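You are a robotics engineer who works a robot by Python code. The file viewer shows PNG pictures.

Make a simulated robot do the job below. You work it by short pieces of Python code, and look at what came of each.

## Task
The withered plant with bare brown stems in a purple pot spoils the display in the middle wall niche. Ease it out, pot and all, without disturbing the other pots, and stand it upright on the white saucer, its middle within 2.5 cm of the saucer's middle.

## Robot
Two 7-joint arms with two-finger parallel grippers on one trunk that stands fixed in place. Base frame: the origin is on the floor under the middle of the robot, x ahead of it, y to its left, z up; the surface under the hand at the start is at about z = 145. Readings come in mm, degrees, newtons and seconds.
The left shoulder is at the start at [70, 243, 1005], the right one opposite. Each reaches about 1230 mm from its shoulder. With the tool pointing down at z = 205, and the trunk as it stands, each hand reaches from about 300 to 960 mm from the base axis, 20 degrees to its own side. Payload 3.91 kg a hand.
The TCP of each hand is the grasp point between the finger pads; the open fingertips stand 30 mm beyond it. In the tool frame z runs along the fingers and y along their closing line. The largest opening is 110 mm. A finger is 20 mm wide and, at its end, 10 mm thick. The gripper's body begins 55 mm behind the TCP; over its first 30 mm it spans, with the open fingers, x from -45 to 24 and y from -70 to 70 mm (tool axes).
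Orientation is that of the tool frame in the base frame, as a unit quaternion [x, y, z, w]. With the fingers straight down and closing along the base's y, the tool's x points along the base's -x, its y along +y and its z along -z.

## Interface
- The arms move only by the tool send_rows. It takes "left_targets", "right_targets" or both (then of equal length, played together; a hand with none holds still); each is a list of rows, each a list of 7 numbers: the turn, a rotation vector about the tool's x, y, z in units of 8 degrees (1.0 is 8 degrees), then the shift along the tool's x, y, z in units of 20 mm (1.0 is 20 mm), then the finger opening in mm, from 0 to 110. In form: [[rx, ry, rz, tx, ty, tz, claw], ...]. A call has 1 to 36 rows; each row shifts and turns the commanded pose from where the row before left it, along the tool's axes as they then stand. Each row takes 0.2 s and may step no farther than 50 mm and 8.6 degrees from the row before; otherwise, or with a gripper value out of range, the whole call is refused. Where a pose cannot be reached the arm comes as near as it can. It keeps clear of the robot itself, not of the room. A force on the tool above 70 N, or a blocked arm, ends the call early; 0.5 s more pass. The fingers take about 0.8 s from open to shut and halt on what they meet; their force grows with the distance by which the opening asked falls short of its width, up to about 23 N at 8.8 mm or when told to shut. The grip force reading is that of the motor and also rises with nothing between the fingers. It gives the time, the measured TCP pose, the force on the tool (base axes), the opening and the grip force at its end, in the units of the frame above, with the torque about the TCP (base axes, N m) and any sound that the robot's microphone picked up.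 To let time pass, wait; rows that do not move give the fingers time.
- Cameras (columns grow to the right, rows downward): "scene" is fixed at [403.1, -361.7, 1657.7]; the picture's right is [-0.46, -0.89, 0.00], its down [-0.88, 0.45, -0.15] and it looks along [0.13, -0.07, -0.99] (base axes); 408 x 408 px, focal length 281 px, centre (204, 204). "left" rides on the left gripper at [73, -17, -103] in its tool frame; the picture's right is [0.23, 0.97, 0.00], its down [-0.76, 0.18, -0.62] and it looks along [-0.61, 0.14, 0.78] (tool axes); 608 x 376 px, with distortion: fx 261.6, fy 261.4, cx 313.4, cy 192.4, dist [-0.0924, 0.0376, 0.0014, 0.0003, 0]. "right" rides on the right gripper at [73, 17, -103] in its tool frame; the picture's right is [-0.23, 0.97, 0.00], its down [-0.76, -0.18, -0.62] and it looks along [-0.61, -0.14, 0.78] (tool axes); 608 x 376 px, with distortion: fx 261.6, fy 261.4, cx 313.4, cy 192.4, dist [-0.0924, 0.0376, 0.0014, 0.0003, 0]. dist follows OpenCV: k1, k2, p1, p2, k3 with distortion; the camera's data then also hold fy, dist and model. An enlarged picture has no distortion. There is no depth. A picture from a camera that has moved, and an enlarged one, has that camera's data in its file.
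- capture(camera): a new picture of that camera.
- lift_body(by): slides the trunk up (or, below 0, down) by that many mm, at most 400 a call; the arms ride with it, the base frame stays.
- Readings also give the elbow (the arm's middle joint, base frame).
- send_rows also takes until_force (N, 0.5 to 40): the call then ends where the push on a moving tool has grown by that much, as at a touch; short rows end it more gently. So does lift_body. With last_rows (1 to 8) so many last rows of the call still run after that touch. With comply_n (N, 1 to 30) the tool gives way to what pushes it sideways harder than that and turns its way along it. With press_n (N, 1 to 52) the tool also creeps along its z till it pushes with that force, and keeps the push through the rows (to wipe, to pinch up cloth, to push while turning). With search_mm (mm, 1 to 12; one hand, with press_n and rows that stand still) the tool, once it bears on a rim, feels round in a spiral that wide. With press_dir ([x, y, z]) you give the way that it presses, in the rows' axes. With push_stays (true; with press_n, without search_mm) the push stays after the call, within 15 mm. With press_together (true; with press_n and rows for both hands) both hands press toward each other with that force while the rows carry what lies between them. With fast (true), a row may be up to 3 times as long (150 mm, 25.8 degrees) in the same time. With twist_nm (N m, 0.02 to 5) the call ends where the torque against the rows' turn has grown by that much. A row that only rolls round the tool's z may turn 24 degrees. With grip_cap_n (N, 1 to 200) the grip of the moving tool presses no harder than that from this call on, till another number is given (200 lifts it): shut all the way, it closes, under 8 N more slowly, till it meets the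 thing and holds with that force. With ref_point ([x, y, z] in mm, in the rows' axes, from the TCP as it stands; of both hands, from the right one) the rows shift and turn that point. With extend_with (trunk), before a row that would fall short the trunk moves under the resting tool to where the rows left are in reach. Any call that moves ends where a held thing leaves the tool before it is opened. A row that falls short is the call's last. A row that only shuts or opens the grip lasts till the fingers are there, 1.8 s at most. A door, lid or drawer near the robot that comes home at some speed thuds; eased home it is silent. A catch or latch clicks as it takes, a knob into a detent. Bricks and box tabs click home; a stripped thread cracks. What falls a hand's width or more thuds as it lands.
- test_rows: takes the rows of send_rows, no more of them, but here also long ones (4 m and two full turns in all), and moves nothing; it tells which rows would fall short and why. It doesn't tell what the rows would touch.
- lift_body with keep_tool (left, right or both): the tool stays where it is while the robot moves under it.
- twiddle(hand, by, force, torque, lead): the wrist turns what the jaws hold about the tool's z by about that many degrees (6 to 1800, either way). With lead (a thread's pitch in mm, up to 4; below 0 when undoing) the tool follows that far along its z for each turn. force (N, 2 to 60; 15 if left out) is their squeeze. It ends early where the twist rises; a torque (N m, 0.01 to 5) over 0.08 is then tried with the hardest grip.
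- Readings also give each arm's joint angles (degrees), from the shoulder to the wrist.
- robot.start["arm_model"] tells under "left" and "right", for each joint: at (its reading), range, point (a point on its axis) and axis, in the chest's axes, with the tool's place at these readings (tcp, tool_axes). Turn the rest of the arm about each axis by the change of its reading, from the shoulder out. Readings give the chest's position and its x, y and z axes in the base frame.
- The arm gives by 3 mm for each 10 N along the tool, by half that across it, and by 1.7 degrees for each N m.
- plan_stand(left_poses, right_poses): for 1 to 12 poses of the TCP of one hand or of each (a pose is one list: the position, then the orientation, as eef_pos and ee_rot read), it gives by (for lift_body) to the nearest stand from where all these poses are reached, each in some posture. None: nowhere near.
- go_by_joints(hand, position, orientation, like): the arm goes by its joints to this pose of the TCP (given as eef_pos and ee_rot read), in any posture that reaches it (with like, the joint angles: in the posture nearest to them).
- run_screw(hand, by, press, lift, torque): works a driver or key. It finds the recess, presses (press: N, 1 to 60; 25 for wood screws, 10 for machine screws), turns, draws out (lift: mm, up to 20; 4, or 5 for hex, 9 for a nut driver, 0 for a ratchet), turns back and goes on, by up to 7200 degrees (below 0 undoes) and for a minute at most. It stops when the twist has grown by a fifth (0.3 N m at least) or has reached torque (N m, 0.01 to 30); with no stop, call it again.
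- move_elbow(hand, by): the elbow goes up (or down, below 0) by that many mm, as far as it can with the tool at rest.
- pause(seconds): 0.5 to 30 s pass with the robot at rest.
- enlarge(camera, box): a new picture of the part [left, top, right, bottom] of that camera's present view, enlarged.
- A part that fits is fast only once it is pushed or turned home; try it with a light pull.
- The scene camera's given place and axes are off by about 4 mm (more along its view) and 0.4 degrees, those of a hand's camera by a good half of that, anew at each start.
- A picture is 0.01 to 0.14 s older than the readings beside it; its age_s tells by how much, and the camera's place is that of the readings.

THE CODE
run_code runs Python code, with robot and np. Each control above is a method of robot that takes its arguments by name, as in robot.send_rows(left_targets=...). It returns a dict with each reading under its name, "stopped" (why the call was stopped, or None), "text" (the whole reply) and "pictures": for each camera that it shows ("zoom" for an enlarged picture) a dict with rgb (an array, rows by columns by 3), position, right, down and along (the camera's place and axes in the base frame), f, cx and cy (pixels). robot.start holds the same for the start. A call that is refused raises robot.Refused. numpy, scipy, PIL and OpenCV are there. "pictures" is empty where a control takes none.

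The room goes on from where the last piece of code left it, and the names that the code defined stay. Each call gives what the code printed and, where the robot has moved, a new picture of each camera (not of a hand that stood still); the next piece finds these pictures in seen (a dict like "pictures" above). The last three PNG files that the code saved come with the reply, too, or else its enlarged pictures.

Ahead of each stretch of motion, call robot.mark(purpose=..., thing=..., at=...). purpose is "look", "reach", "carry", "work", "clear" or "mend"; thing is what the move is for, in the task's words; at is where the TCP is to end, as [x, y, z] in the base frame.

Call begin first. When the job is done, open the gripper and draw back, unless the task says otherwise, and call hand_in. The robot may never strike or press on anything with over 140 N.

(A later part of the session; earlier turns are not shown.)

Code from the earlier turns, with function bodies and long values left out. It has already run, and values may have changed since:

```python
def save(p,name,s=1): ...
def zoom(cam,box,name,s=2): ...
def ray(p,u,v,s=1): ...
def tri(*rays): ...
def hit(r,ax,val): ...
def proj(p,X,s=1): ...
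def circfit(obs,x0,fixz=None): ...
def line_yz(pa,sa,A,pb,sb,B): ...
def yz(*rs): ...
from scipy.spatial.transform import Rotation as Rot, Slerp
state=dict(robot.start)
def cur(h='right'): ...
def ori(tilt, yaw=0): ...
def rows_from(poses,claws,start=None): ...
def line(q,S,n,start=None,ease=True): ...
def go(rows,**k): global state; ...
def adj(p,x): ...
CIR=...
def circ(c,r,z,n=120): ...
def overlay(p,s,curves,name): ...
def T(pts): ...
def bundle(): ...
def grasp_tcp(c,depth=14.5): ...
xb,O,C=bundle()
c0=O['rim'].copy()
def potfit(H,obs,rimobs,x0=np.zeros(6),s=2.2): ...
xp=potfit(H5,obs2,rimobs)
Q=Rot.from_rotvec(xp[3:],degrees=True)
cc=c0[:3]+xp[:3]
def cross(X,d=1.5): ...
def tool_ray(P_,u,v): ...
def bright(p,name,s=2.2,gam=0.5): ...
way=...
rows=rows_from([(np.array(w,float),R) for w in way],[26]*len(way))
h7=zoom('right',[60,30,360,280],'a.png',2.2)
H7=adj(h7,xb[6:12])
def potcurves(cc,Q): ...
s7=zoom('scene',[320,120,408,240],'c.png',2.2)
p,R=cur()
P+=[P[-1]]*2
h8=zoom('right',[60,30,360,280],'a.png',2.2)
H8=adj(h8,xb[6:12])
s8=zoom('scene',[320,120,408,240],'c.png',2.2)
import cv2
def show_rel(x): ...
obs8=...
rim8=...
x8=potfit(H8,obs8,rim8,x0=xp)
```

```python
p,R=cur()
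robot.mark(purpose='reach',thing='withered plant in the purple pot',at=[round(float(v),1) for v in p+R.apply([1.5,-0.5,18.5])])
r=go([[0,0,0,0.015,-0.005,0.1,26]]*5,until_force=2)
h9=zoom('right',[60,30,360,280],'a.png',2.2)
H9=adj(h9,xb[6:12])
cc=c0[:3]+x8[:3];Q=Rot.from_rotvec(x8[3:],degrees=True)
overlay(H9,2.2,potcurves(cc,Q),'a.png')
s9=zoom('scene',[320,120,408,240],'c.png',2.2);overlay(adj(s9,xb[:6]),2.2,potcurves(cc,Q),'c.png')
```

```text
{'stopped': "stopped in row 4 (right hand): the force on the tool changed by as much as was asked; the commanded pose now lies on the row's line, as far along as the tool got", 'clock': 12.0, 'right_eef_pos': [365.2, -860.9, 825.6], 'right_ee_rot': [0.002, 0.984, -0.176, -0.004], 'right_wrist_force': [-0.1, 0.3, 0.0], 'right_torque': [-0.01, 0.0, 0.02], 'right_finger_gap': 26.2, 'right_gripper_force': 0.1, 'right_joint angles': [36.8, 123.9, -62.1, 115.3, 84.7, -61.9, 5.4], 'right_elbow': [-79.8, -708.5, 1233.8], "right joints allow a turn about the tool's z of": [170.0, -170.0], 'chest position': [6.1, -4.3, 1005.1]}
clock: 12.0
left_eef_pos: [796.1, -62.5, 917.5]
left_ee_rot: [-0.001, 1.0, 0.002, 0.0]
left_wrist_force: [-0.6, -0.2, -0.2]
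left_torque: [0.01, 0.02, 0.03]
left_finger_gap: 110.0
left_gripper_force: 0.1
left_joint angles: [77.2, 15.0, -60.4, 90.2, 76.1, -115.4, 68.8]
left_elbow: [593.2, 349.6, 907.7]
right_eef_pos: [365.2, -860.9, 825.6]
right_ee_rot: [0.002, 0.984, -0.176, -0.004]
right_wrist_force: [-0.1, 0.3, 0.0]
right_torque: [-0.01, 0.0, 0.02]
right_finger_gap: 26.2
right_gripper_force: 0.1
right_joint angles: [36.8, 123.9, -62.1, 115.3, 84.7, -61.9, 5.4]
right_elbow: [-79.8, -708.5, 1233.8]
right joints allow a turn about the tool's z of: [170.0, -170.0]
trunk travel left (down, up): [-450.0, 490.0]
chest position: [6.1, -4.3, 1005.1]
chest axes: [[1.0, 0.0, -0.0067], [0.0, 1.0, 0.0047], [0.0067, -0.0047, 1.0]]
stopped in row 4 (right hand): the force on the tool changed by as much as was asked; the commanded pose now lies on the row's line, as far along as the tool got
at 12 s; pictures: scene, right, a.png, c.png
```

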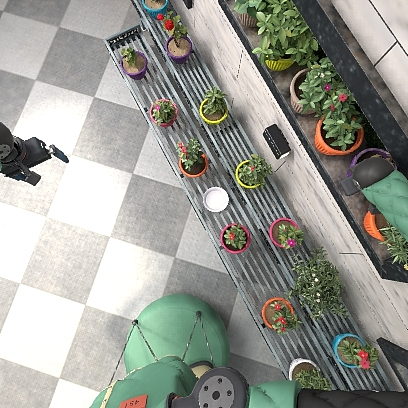

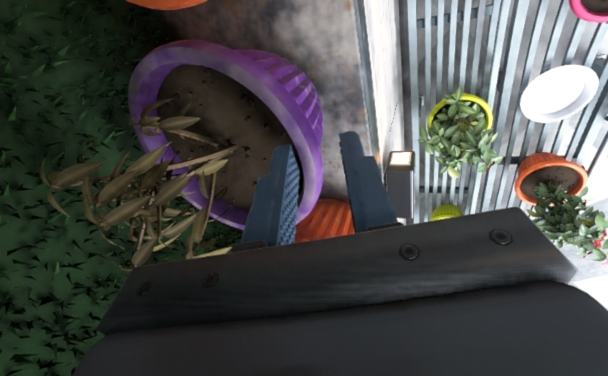

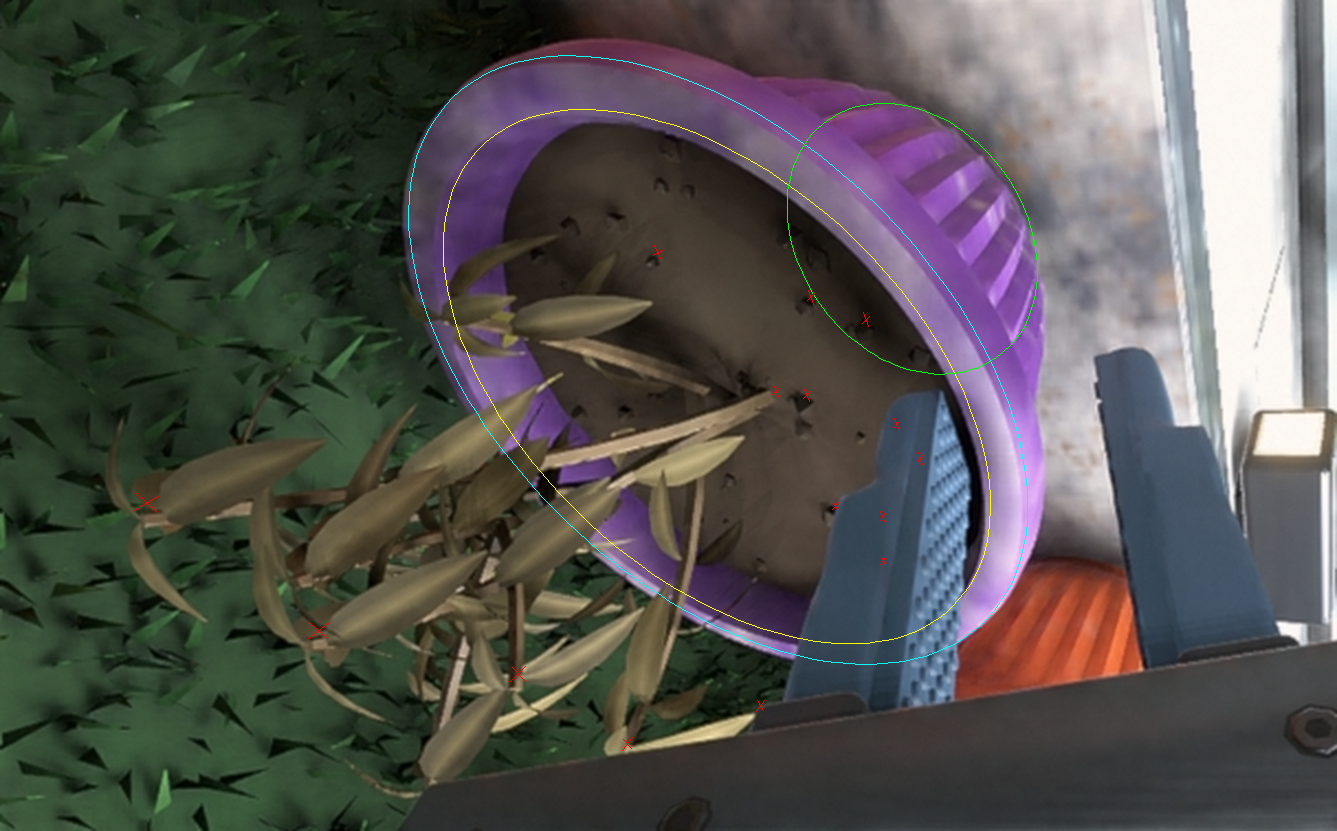

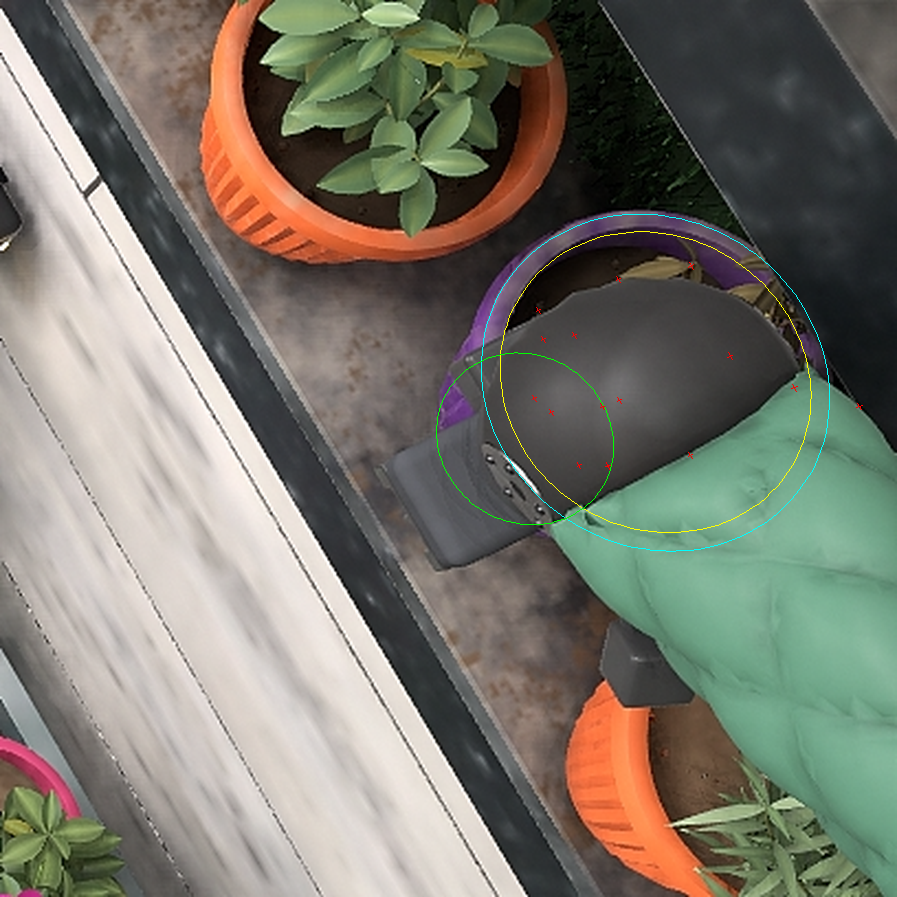

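```python
p,R=cur()
robot.mark(purpose='reach',thing='withered plant in the purple pot',at=[365,-866.6,811])
way=[[365.2,-861.5,828],[365.2,-864,828],[365.2,-866.6,827]]+[[365.2,-866.6,z] for z in np.arange(825,810,-2)]
r=robot.send_rows(right_targets=rows_from([(np.array(w,float),R) for w in way],[33,40]+[40]*(len(way)-2)),until_force=2);state.update(r)
def brief(r): print({a:r[a] for a in r if a in('stopped','clock','right_eef_pos','right_ee_rot','right_wrist_force','right_mean force','right_torque','right_finger_gap','right_gripper_force','right_elbow','right_joint angles') or 'sound' in a})
brief(r)
h10=zoom('right',[60,30,360,280],'a.png',2.2)
H10=adj(h10,xb[6:12])
overlay(H10,2.2,potcurves(cc,Q),'a.png')
s10=zoom('scene',[320,120,408,240],'c.png',2.2);overlay(adj(s10,xb[:6]),2.2,potcurves(cc,Q),'c.png')
```

```text
{'stopped': None, 'clock': 14.6, 'right_eef_pos': [364.1, -866.1, 809.6], 'right_ee_rot': [0.003, 0.984, -0.178, 0.0], 'right_wrist_force': [-1.1, -0.2, 0.5], 'right_torque': [0.01, -0.03, 0.0], 'right_finger_gap': 40.3, 'right_gripper_force': 0.1, 'right_joint angles': [36.5, 123.1, -63.5, 114.8, 83.4, -60.3, 6.1], 'right_elbow': [-78.2, -711.7, 1230.0]}
at 15 s; pictures: scene, right, a.png, c.png
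```

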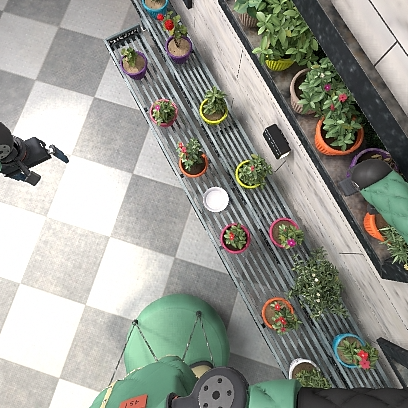

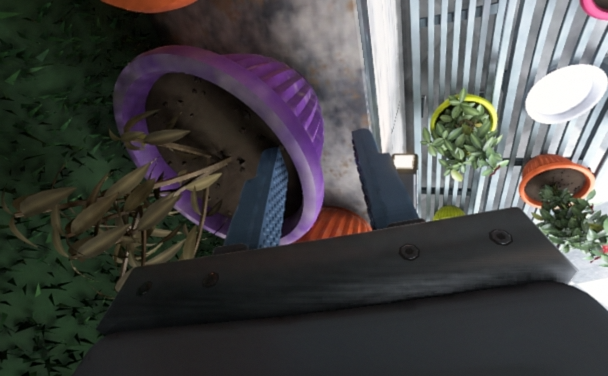

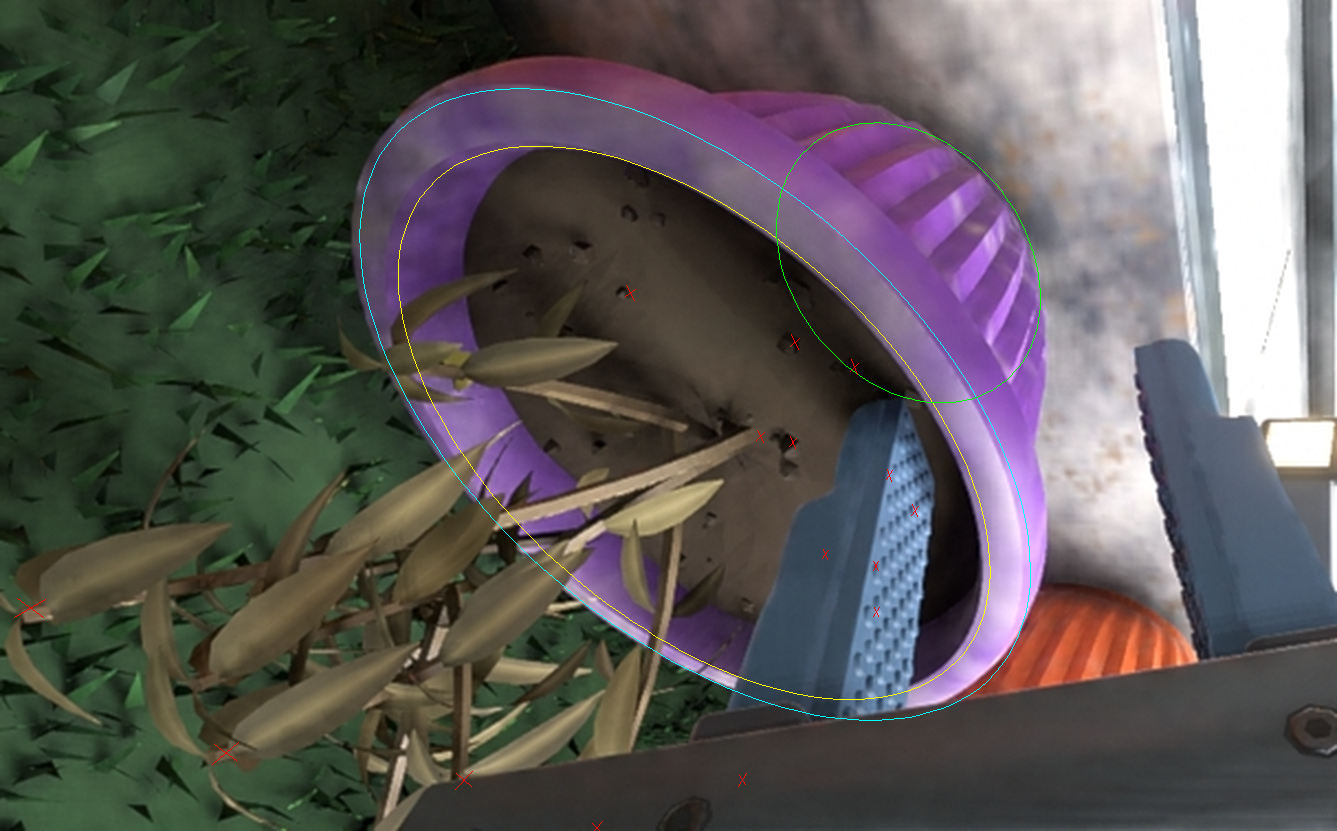

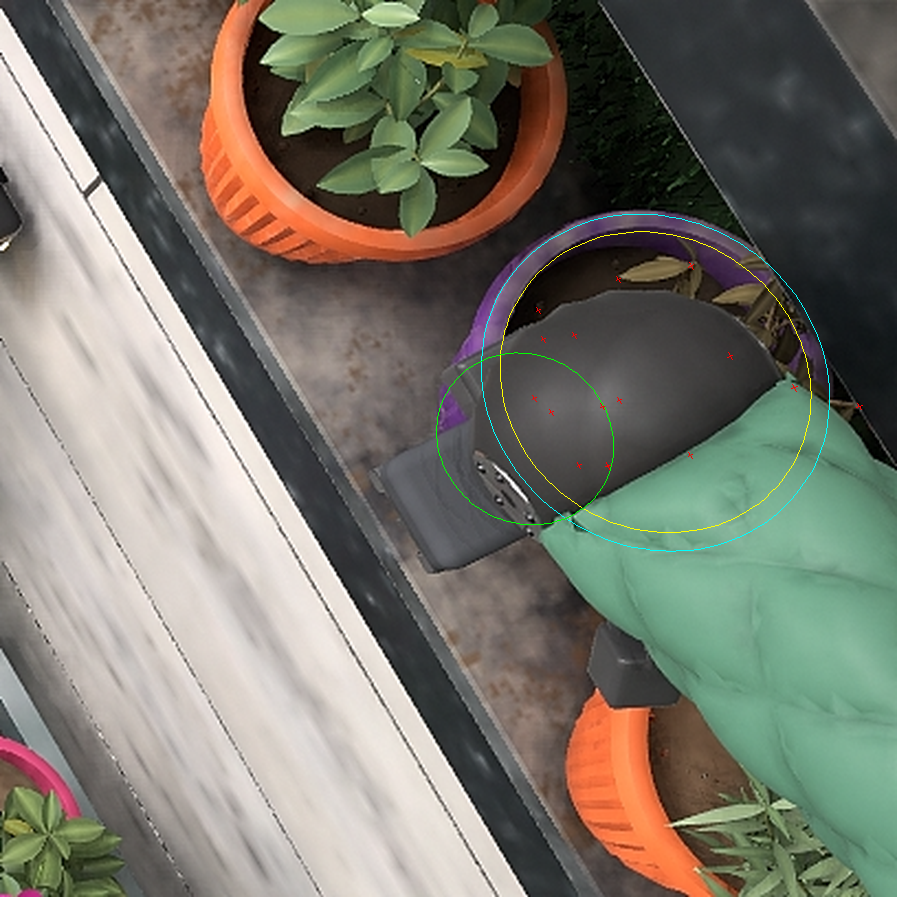

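```python
p,R=cur()
robot.mark(purpose='reach',thing='withered plant in the purple pot',at=[round(float(v),1) for v in p+R.apply([0,-6,-0.6])])
r=robot.send_rows(right_targets=[[0,0,0,0,-0.12,-0.015,34],[0,0,0,0,-0.12,-0.015,28],[0,0,0,0,-0.06,0,22],[0,0,0,0,0,0,16],[0,0,0,0,0,0,10],[0,0,0,0,0,0,0],[0,0,0,0,0,0,0],[0,0,0,0,0,0,0]]);state.update(r);brief(r)
h11=zoom('right',[60,30,360,280],'a.png',2.2)
H11=adj(h11,xb[6:12])
overlay(H11,2.2,potcurves(cc,Q),'a.png')
s11=zoom('scene',[320,120,408,240],'c.png',2.2);overlay(adj(s11,xb[:6]),2.2,potcurves(cc,Q),'c.png')
```

```text
{'stopped': None, 'clock': 16.6, 'right_eef_pos': [364.1, -873.3, 813.3], 'right_ee_rot': [0.001, 0.985, -0.173, -0.002], 'right_wrist_force': [-0.7, 0.9, -0.5], 'right_mean force': [0.21, -0.15, 0.28], 'right_torque': [0.02, 0.0, -0.01], 'right_finger_gap': 13.5, 'right_gripper_force': 23.0, 'right_joint angles': [36.6, 123.1, -63.3, 113.9, 84.4, -60.6, 4.6], 'right_elbow': [-78.2, -711.7, 1230.0]}
at 17 s; pictures: scene, right, a.png, c.png
```

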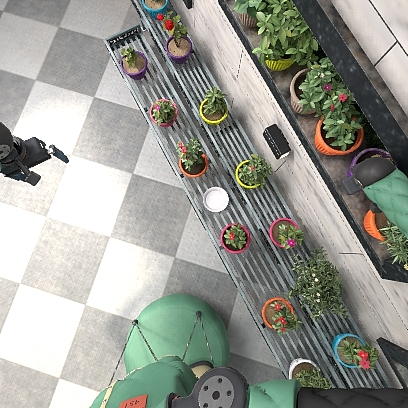

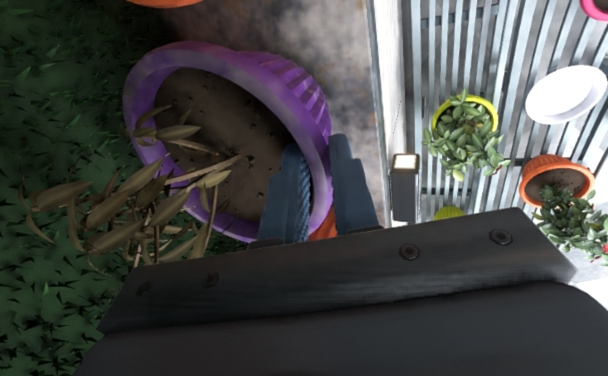

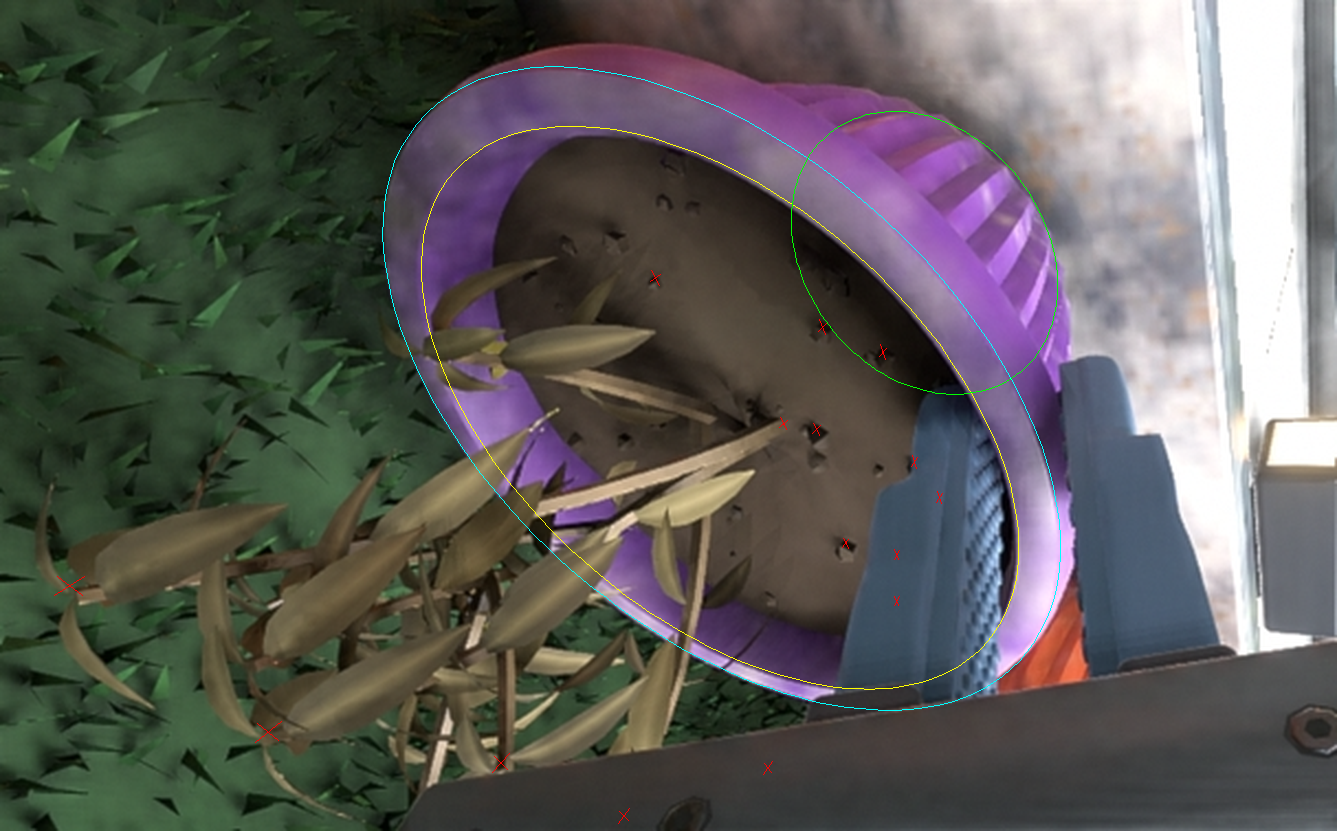

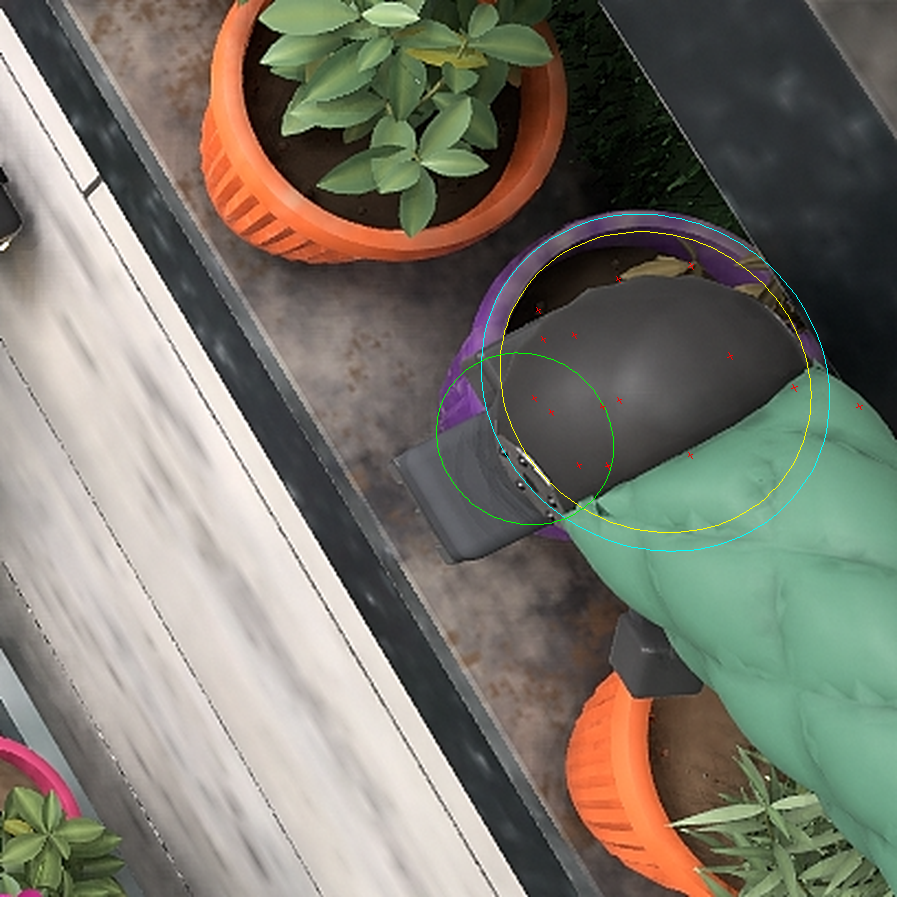

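```python
p,R=cur()
robot.mark(purpose='carry',thing='withered plant in the purple pot',at=[round(float(v),1) for v in p+[0,14,20]])
way=[[0,0.5,2],[0,2,6],[0,4.5,11],[0,8,16],[0,12,19],[0,14,20],[0,14,20],[0,14,20],[0,14,20]]
r=robot.send_rows(right_targets=rows_from([(p+np.array(w,float),R) for w in way],[0]*len(way)));state.update(r);brief(r)
h12=zoom('right',[60,30,360,280],'a.png',2.2)
H12=adj(h12,xb[6:12])
p2,R2=cur()
overlay(H12,2.2,potcurves(p2+(R2*R.inv()).apply(cc-p),R2*R.inv()*Q),'a.png')
s12=zoom('scene',[320,120,408,240],'c.png',2.2)
```

```text
{'stopped': None, 'clock': 18.5, 'right_eef_pos': [364.1, -858.4, 835.9], 'right_ee_rot': [0.002, 0.985, -0.175, -0.001], 'right_wrist_force': [-0.8, -1.6, -5.6], 'right_mean force': [-0.32, -0.92, -5.45], 'right_torque': [0.11, 0.06, -0.05], 'right_finger_gap': 14.5, 'right_gripper_force': 23.2, 'right_joint angles': [36.9, 124.6, -61.6, 115.6, 85.6, -62.1, 5.1], 'right_elbow': [-85.2, -706.0, 1241.6]}
at 19 s; pictures: scene, right, a.png, c.png
```

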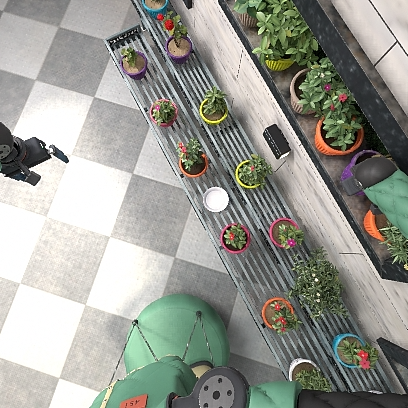

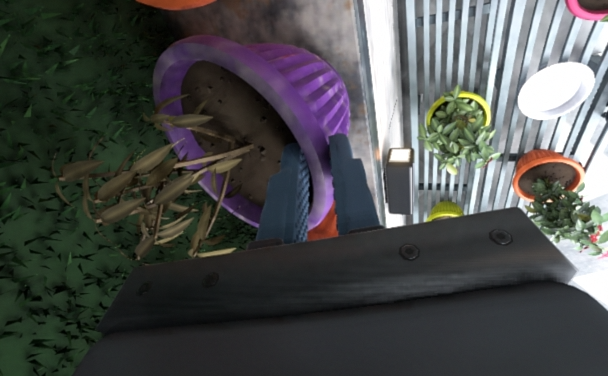

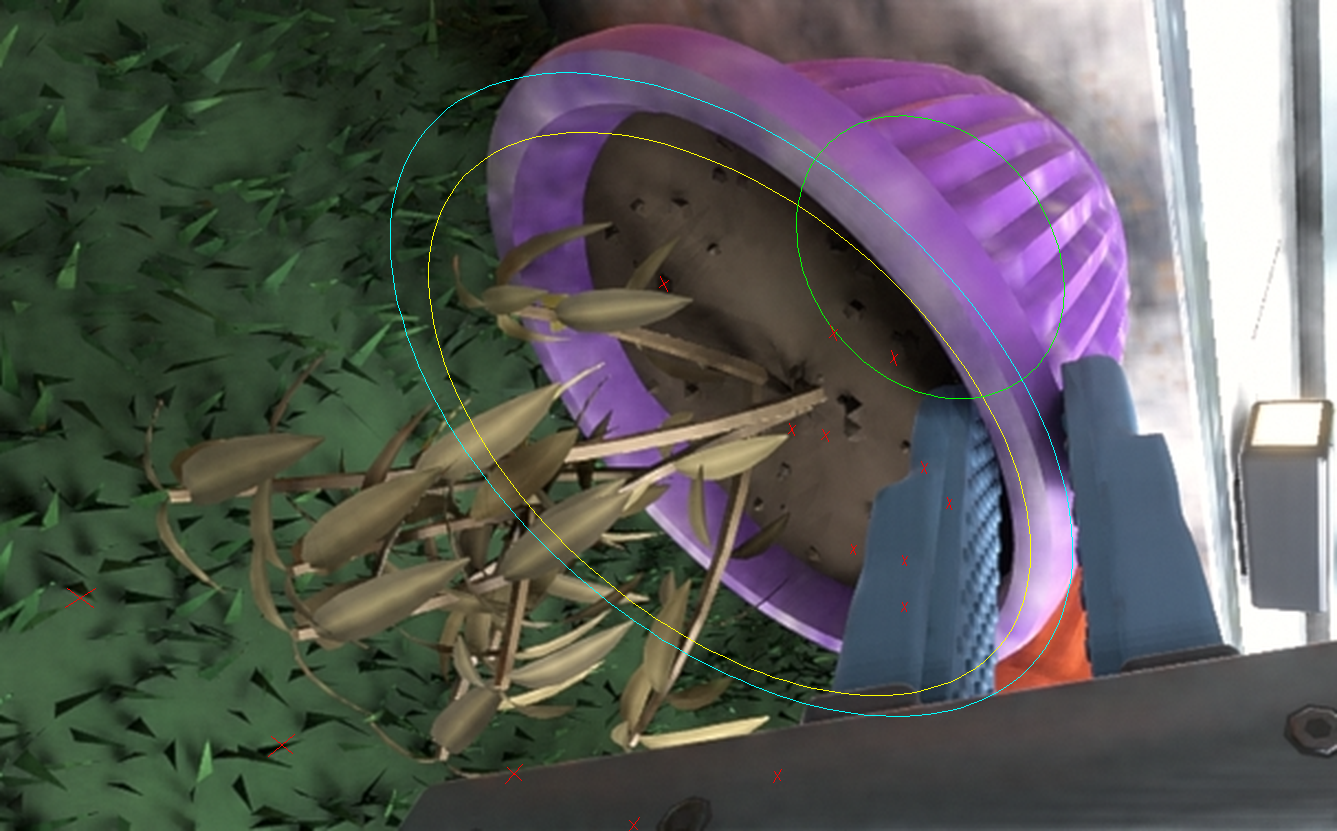

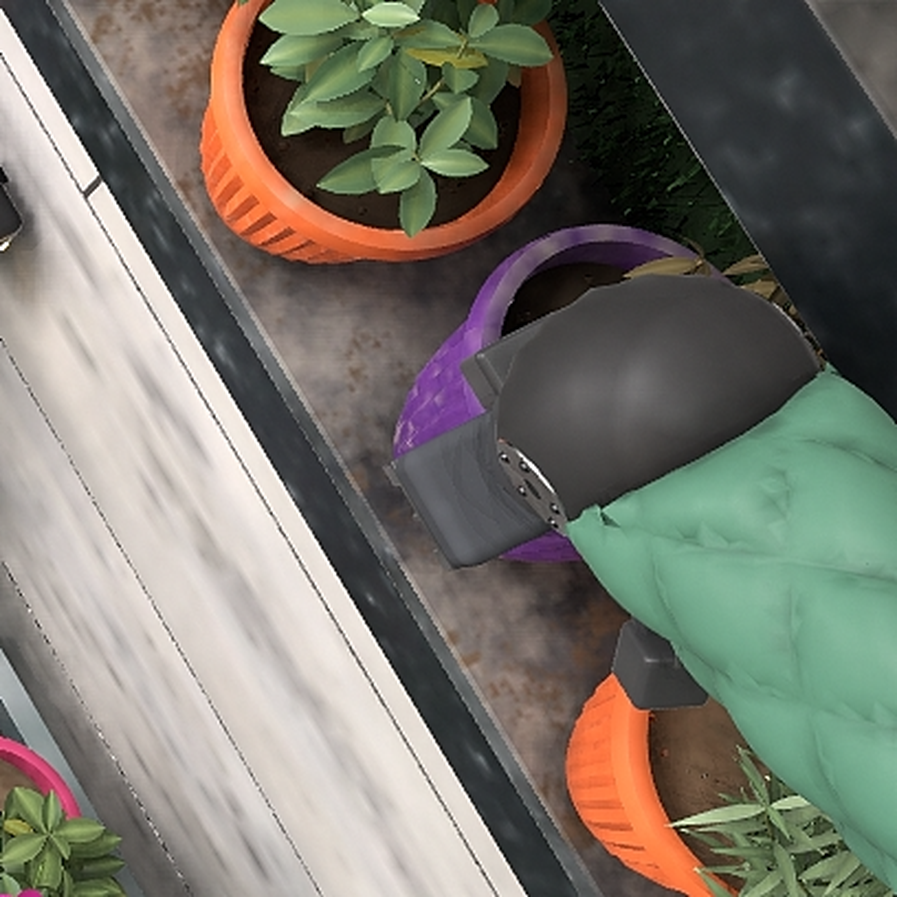

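```python
obs12={'stem':(823,395),'p1':(850,404),'q1':(854,307),'q4':(712,248),'t3':(768,718),'t2':(632,745),'t4':(505,695),'t5':(297,635),'t1':(168,495)}
rim12=[(H12,[(513,200),(540,135),(610,104),(690,116),(770,163),(850,232),(920,312),(975,400),(1008,490),(1012,580),(780,612),(700,550)])]
x12=potfit(H12,obs12,rim12,x0=x8);show_rel(x12)
Q12=Rot.from_rotvec(x12[3:],degrees=True);c12=c0[:3]+x12[:3]
for v in ([0,-41,-100],[0,41,-100],[0,0,-45]): print(v,(c12+Q12.apply(v)).round(1))
overlay(H12,2.2,potcurves(c12,Q12),'a.png');overlay(adj(s12,xb[:6]),2.2,potcurves(c12,Q12),'c.png')
print(r['text'])
```

```text
centre [ 363.9 -929.9  810.7] shift [  0.5 -17.    8.1] rot [11.2 -0.3  0.9] res 1.7 0.48
inner top [ 362.9 -866.4  823.3] tool [ 1.1 -3.2 14.6]
outer top [ 362.8 -858.8  824.8] tool [ 1.3  3.5 10.5]
collar bottom [ 362.8 -855.5  813.2] tool [ 1.3 10.6 20.3]
soil [ 363.1 -872.8  805.7] tool [ 0.9 -3.1 33.3]
centre [ 363.9 -929.9  810.7] tool [ -0.2 -58.4  48.3]
[0, -41, -100] [ 364.9 -950.6  704.6]
[0, 41, -100] [ 363.6 -870.2  720.6]
[0, 0, -45] [ 364.1 -921.1  766.6]
clock: 18.5
left_eef_pos: [796.1, -62.4, 917.5]
left_ee_rot: [-0.001, 1.0, 0.002, 0.0]
left_wrist_force: [-0.3, 0.1, -0.2]
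left_mean force: [-0.54, 0.27, -0.17]
left_torque: [0.01, -0.02, -0.01]
left_finger_gap: 110.0
left_gripper_force: 0.1
left_joint angles: [77.2, 15.1, -60.4, 90.2, 76.2, -115.4, 68.8]
left_elbow: [593.1, 353.4, 905.5]
right_eef_pos: [364.1, -858.4, 835.9]
right_ee_rot: [0.002, 0.985, -0.175, -0.001]
right_wrist_force: [-0.8, -1.6, -5.6]
right_mean force: [-0.32, -0.92, -5.45]
right_torque: [0.11, 0.06, -0.05]
right_finger_gap: 14.5
right_gripper_force: 23.2
right_joint angles: [36.9, 124.6, -61.6, 115.6, 85.6, -62.1, 5.1]
right_elbow: [-85.2, -706.0, 1241.6]
right joints allow a turn about the tool's z of: [170.0, -170.0]
trunk travel left (down, up): [-450.0, 490.0]
chest position: [6.2, -4.8, 1005.1]
chest axes: [[1.0, 0.0, -0.0069], [0.0, 1.0, 0.0052], [0.0069, -0.0052, 1.0]]
at 19 s; pictures: a.png, c.png
```

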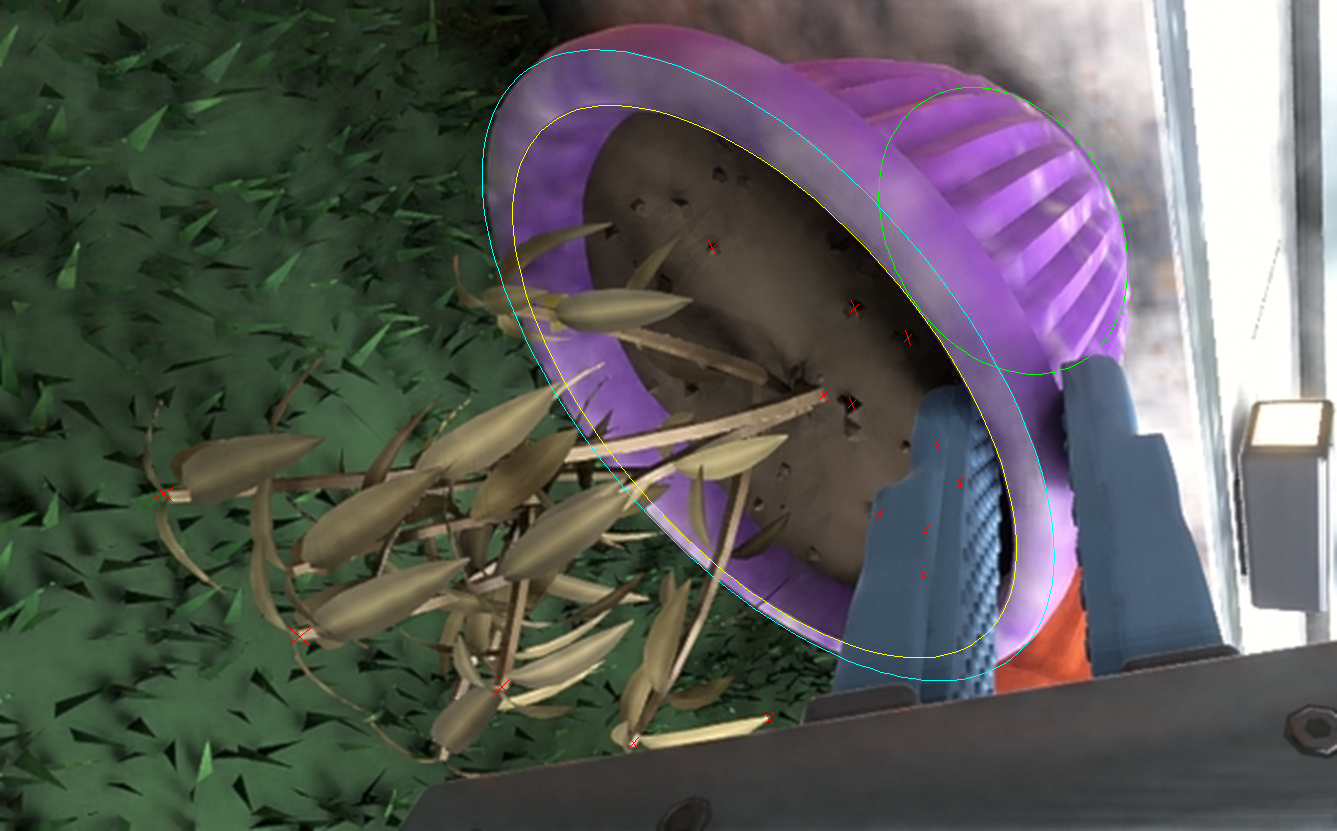

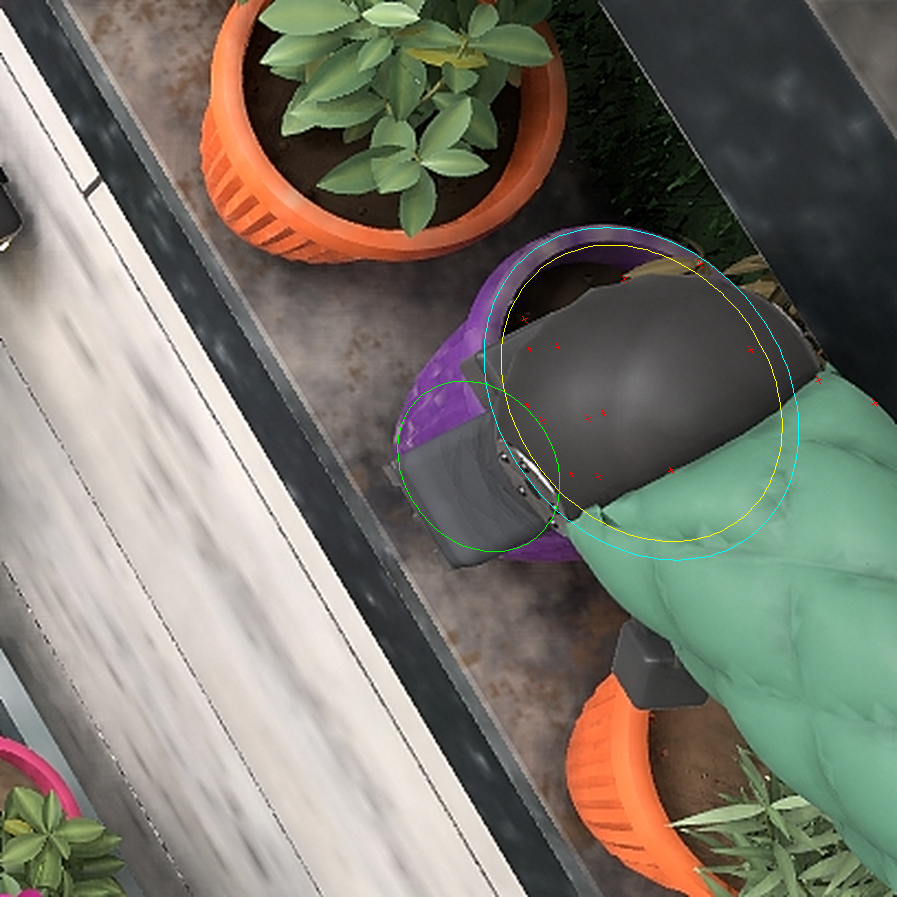

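```python
for i in range(3):
    r=robot.pause(seconds=0.7);state.update(r);brief(r)
h13=zoom('right',[60,30,360,280],'a.png',2.2)
a=cv2.cvtColor(h12['rgb'],cv2.COLOR_RGB2GRAY);b=cv2.cvtColor(h13['rgb'],cv2.COLOR_RGB2GRAY)
pts=np.array([np.array(v)/2.2 for v in obs12.values()]+[[1290/2.2,410/2.2],[1100/2.2,360/2.2]],np.float32).reshape(-1,1,2)
q,st,_=cv2.calcOpticalFlowPyrLK(a,b,pts,None,winSize=(21,21))
print((q-pts).reshape(-1,2).round(2))
overlay(adj(h13,xb[6:12]),2.2,potcurves(c12,Q12),'a.png')
```

```text
{'stopped': None, 'clock': 19.2, 'right_eef_pos': [364.1, -858.4, 835.9], 'right_ee_rot': [0.002, 0.985, -0.175, -0.001], 'right_wrist_force': [0.1, 0.6, -5.3], 'right_mean force': [-0.14, -0.73, -5.26], 'right_torque': [0.15, 0.02, -0.03], 'right_finger_gap': 14.5, 'right_gripper_force': 22.8, 'right_joint angles': [36.9, 124.6, -61.6, 115.6, 85.5, -62.1, 5.1], 'right_elbow': [-85.2, -706.0, 1241.6]}
{'stopped': None, 'clock': 19.9, 'right_eef_pos': [364.1, -858.4, 835.9], 'right_ee_rot': [0.002, 0.985, -0.175, 0.0], 'right_wrist_force': [-0.5, 0.1, -5.5], 'right_mean force': [0.12, -0.56, -4.92], 'right_torque': [0.13, 0.01, -0.02], 'right_finger_gap': 14.5, 'right_gripper_force': 22.9, 'right_joint angles': [36.9, 124.6, -61.6, 115.6, 85.5, -62.1, 5.1], 'right_elbow': [-85.2, -706.0, 1241.6]}
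{'stopped': None, 'clock': 20.6, 'right_eef_pos': [364.1, -858.4, 835.9], 'right_ee_rot': [0.002, 0.985, -0.175, -0.001], 'right_wrist_force': [-0.7, -1.2, -4.3], 'right_mean force': [0.01, -0.51, -5.15], 'right_torque': [0.12, 0.0, 0.01], 'right_finger_gap': 14.5, 'right_gripper_force': 23.2, 'right_joint angles': [36.9, 124.6, -61.6, 115.6, 85.5, -62.1, 5.1], 'right_elbow': [-85.2, -706.0, 1241.6]}
[[-0.01 -0.01]
 [-0.03  0.03]
 [ 0.09 -0.03]
 [-0.   -0.02]
 [ 0.16 -0.06]
 [ 0.   -0.03]
 [-0.   -0.02]
 [ 0.06  0.02]
 [-0.06 -0.13]
 [-0.16  0.01]
 [-0.04  0.1 ]]
at 21 s; pictures: scene, a.png
```

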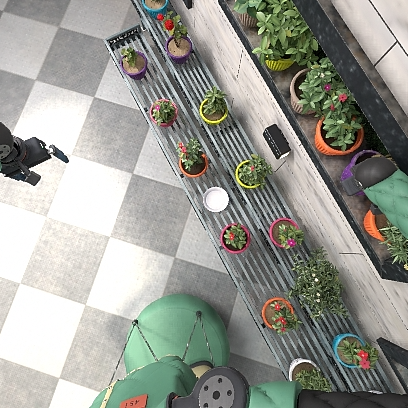

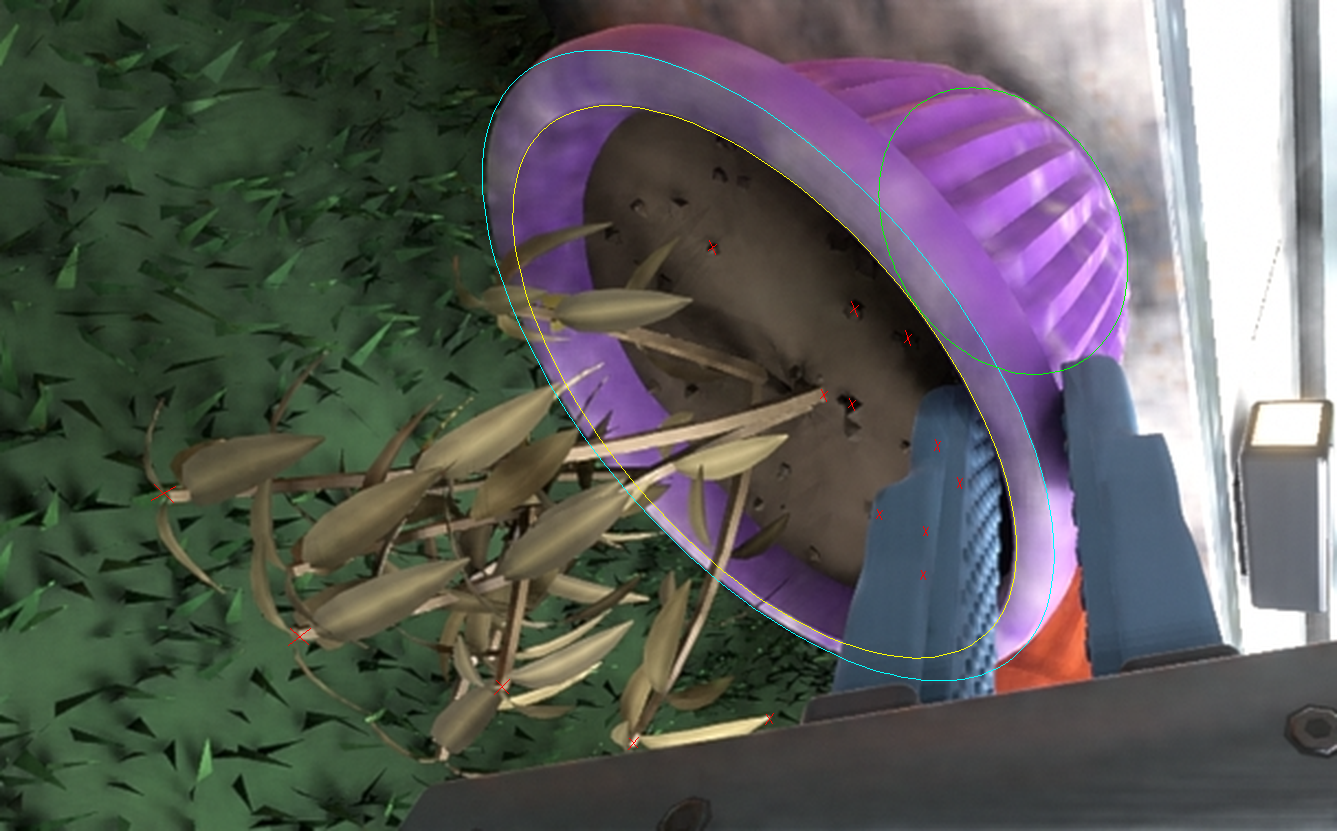

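```python
h14=zoom('right',[470,20,608,200],'a.png',2.2)
l4=zoom('left',[60,0,260,160],'b.png',2.2)
s14=zoom('scene',[156,139,276,259],'c.png',2.2)
```

```text
at 21 s; pictures: a.png, b.png, c.png
```

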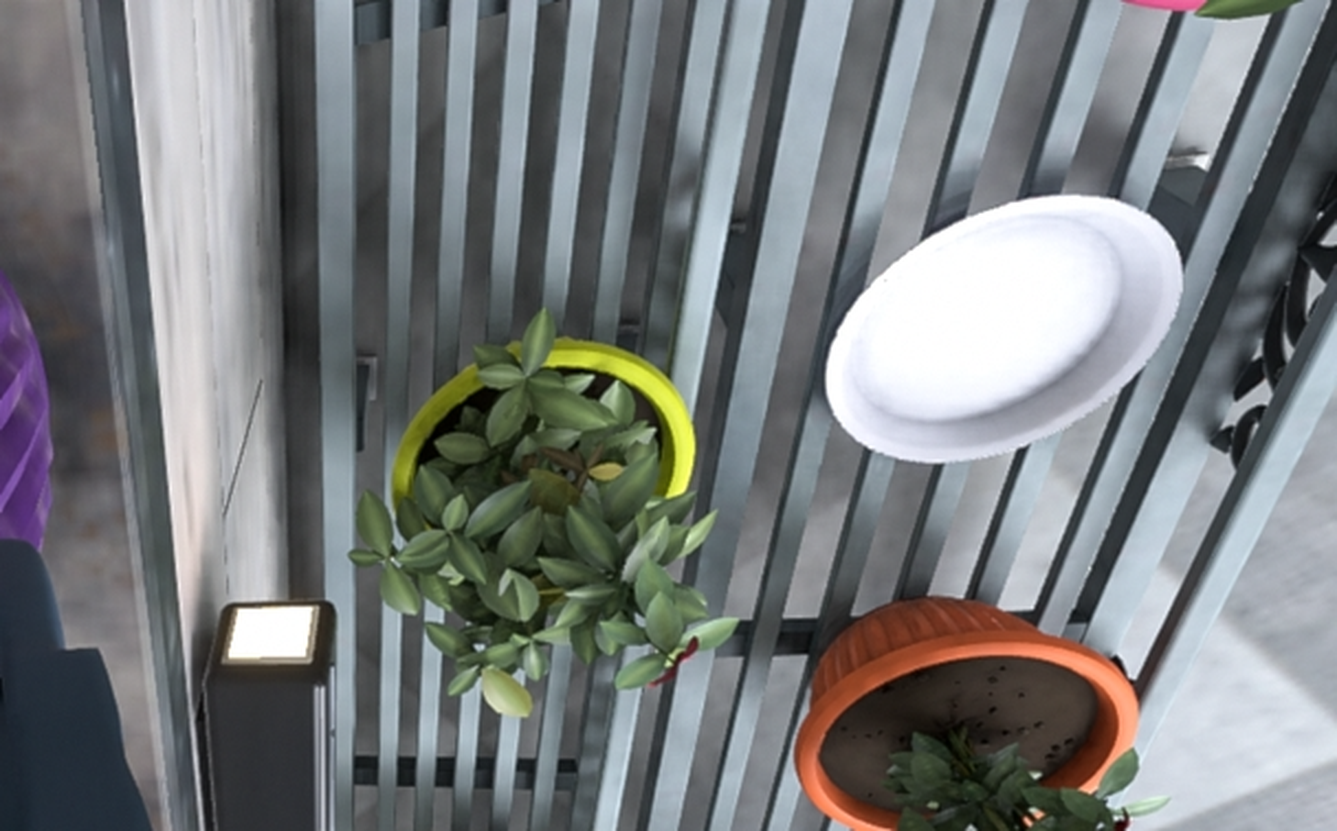

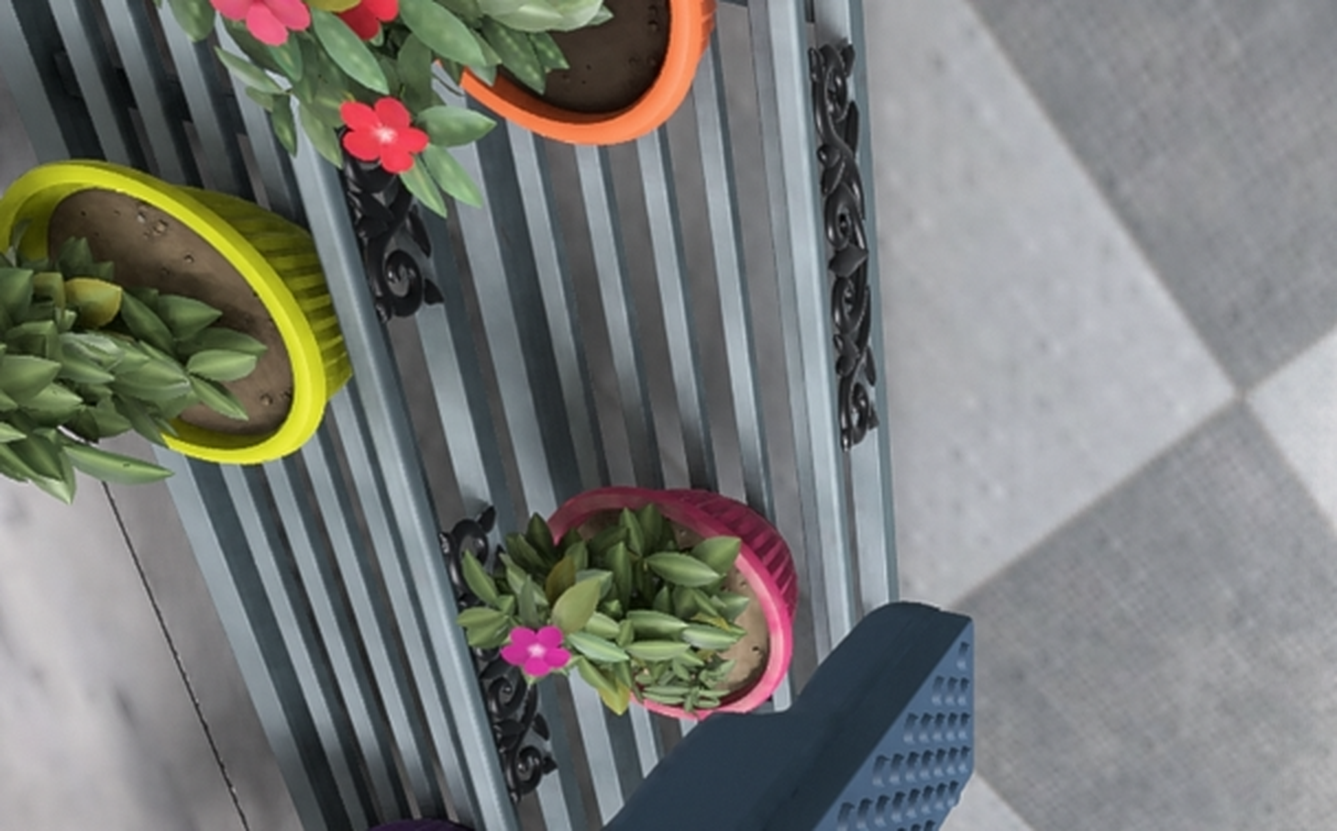

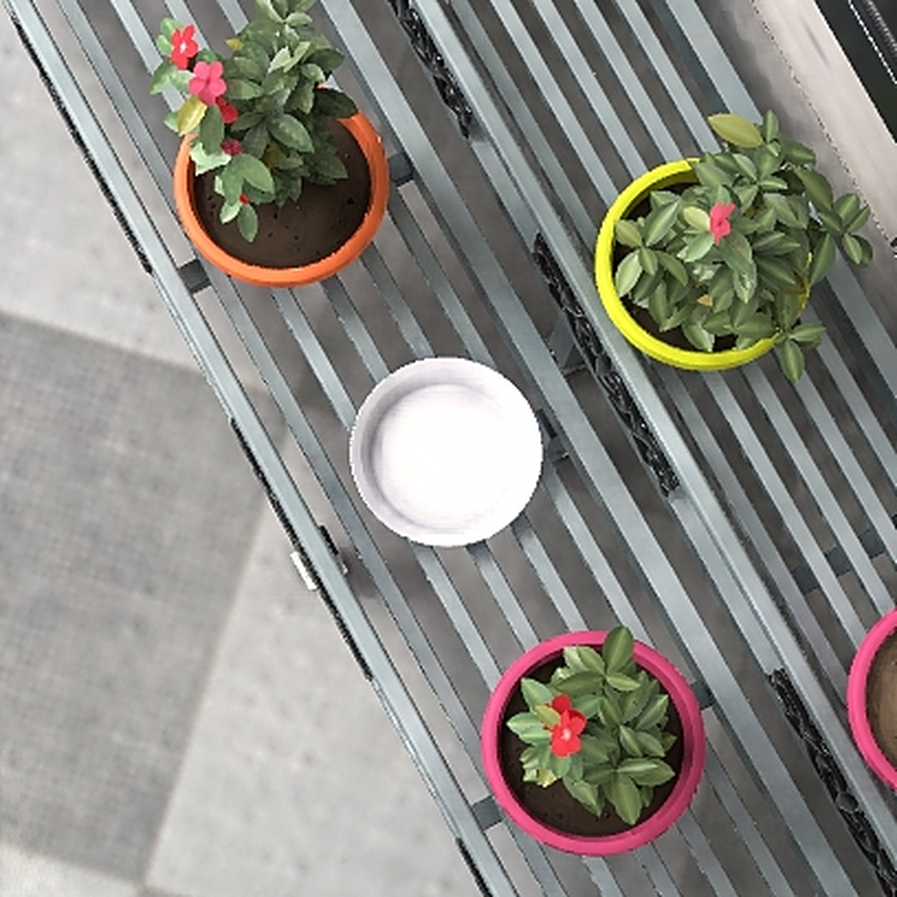

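```python
H14=adj(h14,xb[6:12]);S14=adj(s14,xb[:6])
print('rail centre',yz(ray(H14,1238,530,2.2),ray(S14,282,480,2.2),ray(l4,810,400,2.2)),yz(ray(H14,1238,530,2.2),ray(S14,282,480,2.2)))
print('rail 2',yz(ray(H14,715,200,2.2),ray(S14,640,385,2.2),ray(l4,400,420,2.2)))
sau=[(S14,2.2,[(349,452),(543,452),(445,357),(447,546)]),(H14,2.2,[(826,375),(1183,270),(1080,195),(935,462),(920,243),(1100,408)]),(C['s1'],2,CIR['saucer'][1]['s1']),(C['h2'],2.2,CIR['saucer'][1]['h2']),(C['r1'],1.5,CIR['saucer'][1]['r1'])]
print('saucer rim',circfit(sau,[599,-533,168,69]))
print('saucer floor',circfit([(C['s1'],2,[(262,395),(380,278),(290,480),(295,310),(470,320)]),(H14,2.2,[(1120,275),(1050,212),(1060,362),(940,420),(870,405)]),(C['r1'],1.5,[(540,70),(420,237),(500,187),(350,205)])],[599,-533,150,52]))
print('orange',circfit([(S14,2.2,[(193,190),(225,247),(285,268),(345,240),(371,175)]),(H14,2.2,[(818,765),(860,700),(990,655),(1070,668),(1108,720),(860,810)])],[800,-520,250,65]))
print('pink',circfit([(S14,2.2,[(501,740),(530,675),(590,647),(686,740),(600,836),(530,805)])],[400,-520,245,65],fixz=245))
print('yellow',circfit([(S14,2.2,[(614,260),(640,205),(690,180),(640,320),(700,352),(760,340)])],[600,-720,245,65],fixz=245))
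# wall profile of the purple pot from silhouettes
print('flower tops',tri(ray(S14,720,220,2.2),ray(H14,675,662,2.2)))
```

```text
rail centre [-412.2  199.8] [-414.2  205.4]
rail 2 [-669.2  183. ]
saucer rim (array([ 598.9, -529.8,  171.2,   68.9]), np.float64(2.06))
saucer floor (array([ 598.1, -530.6,  142.5,   55.1]), np.float64(2.66))
orange (array([ 809.9, -507.5,  244.4,   61.8]), np.float64(2.48))
pink (array([ 371.6, -517.2, -457.7,   61.7]), np.float64(1.0))
yellow (array([ 622.4, -741.5,  245. ,   62.4]), np.float64(1.85))
flower tops (array([ 608.5, -703. ,  455.7]), [1.8, 1.8])
at 21 s; pictures: none, as the robot has not moved
```

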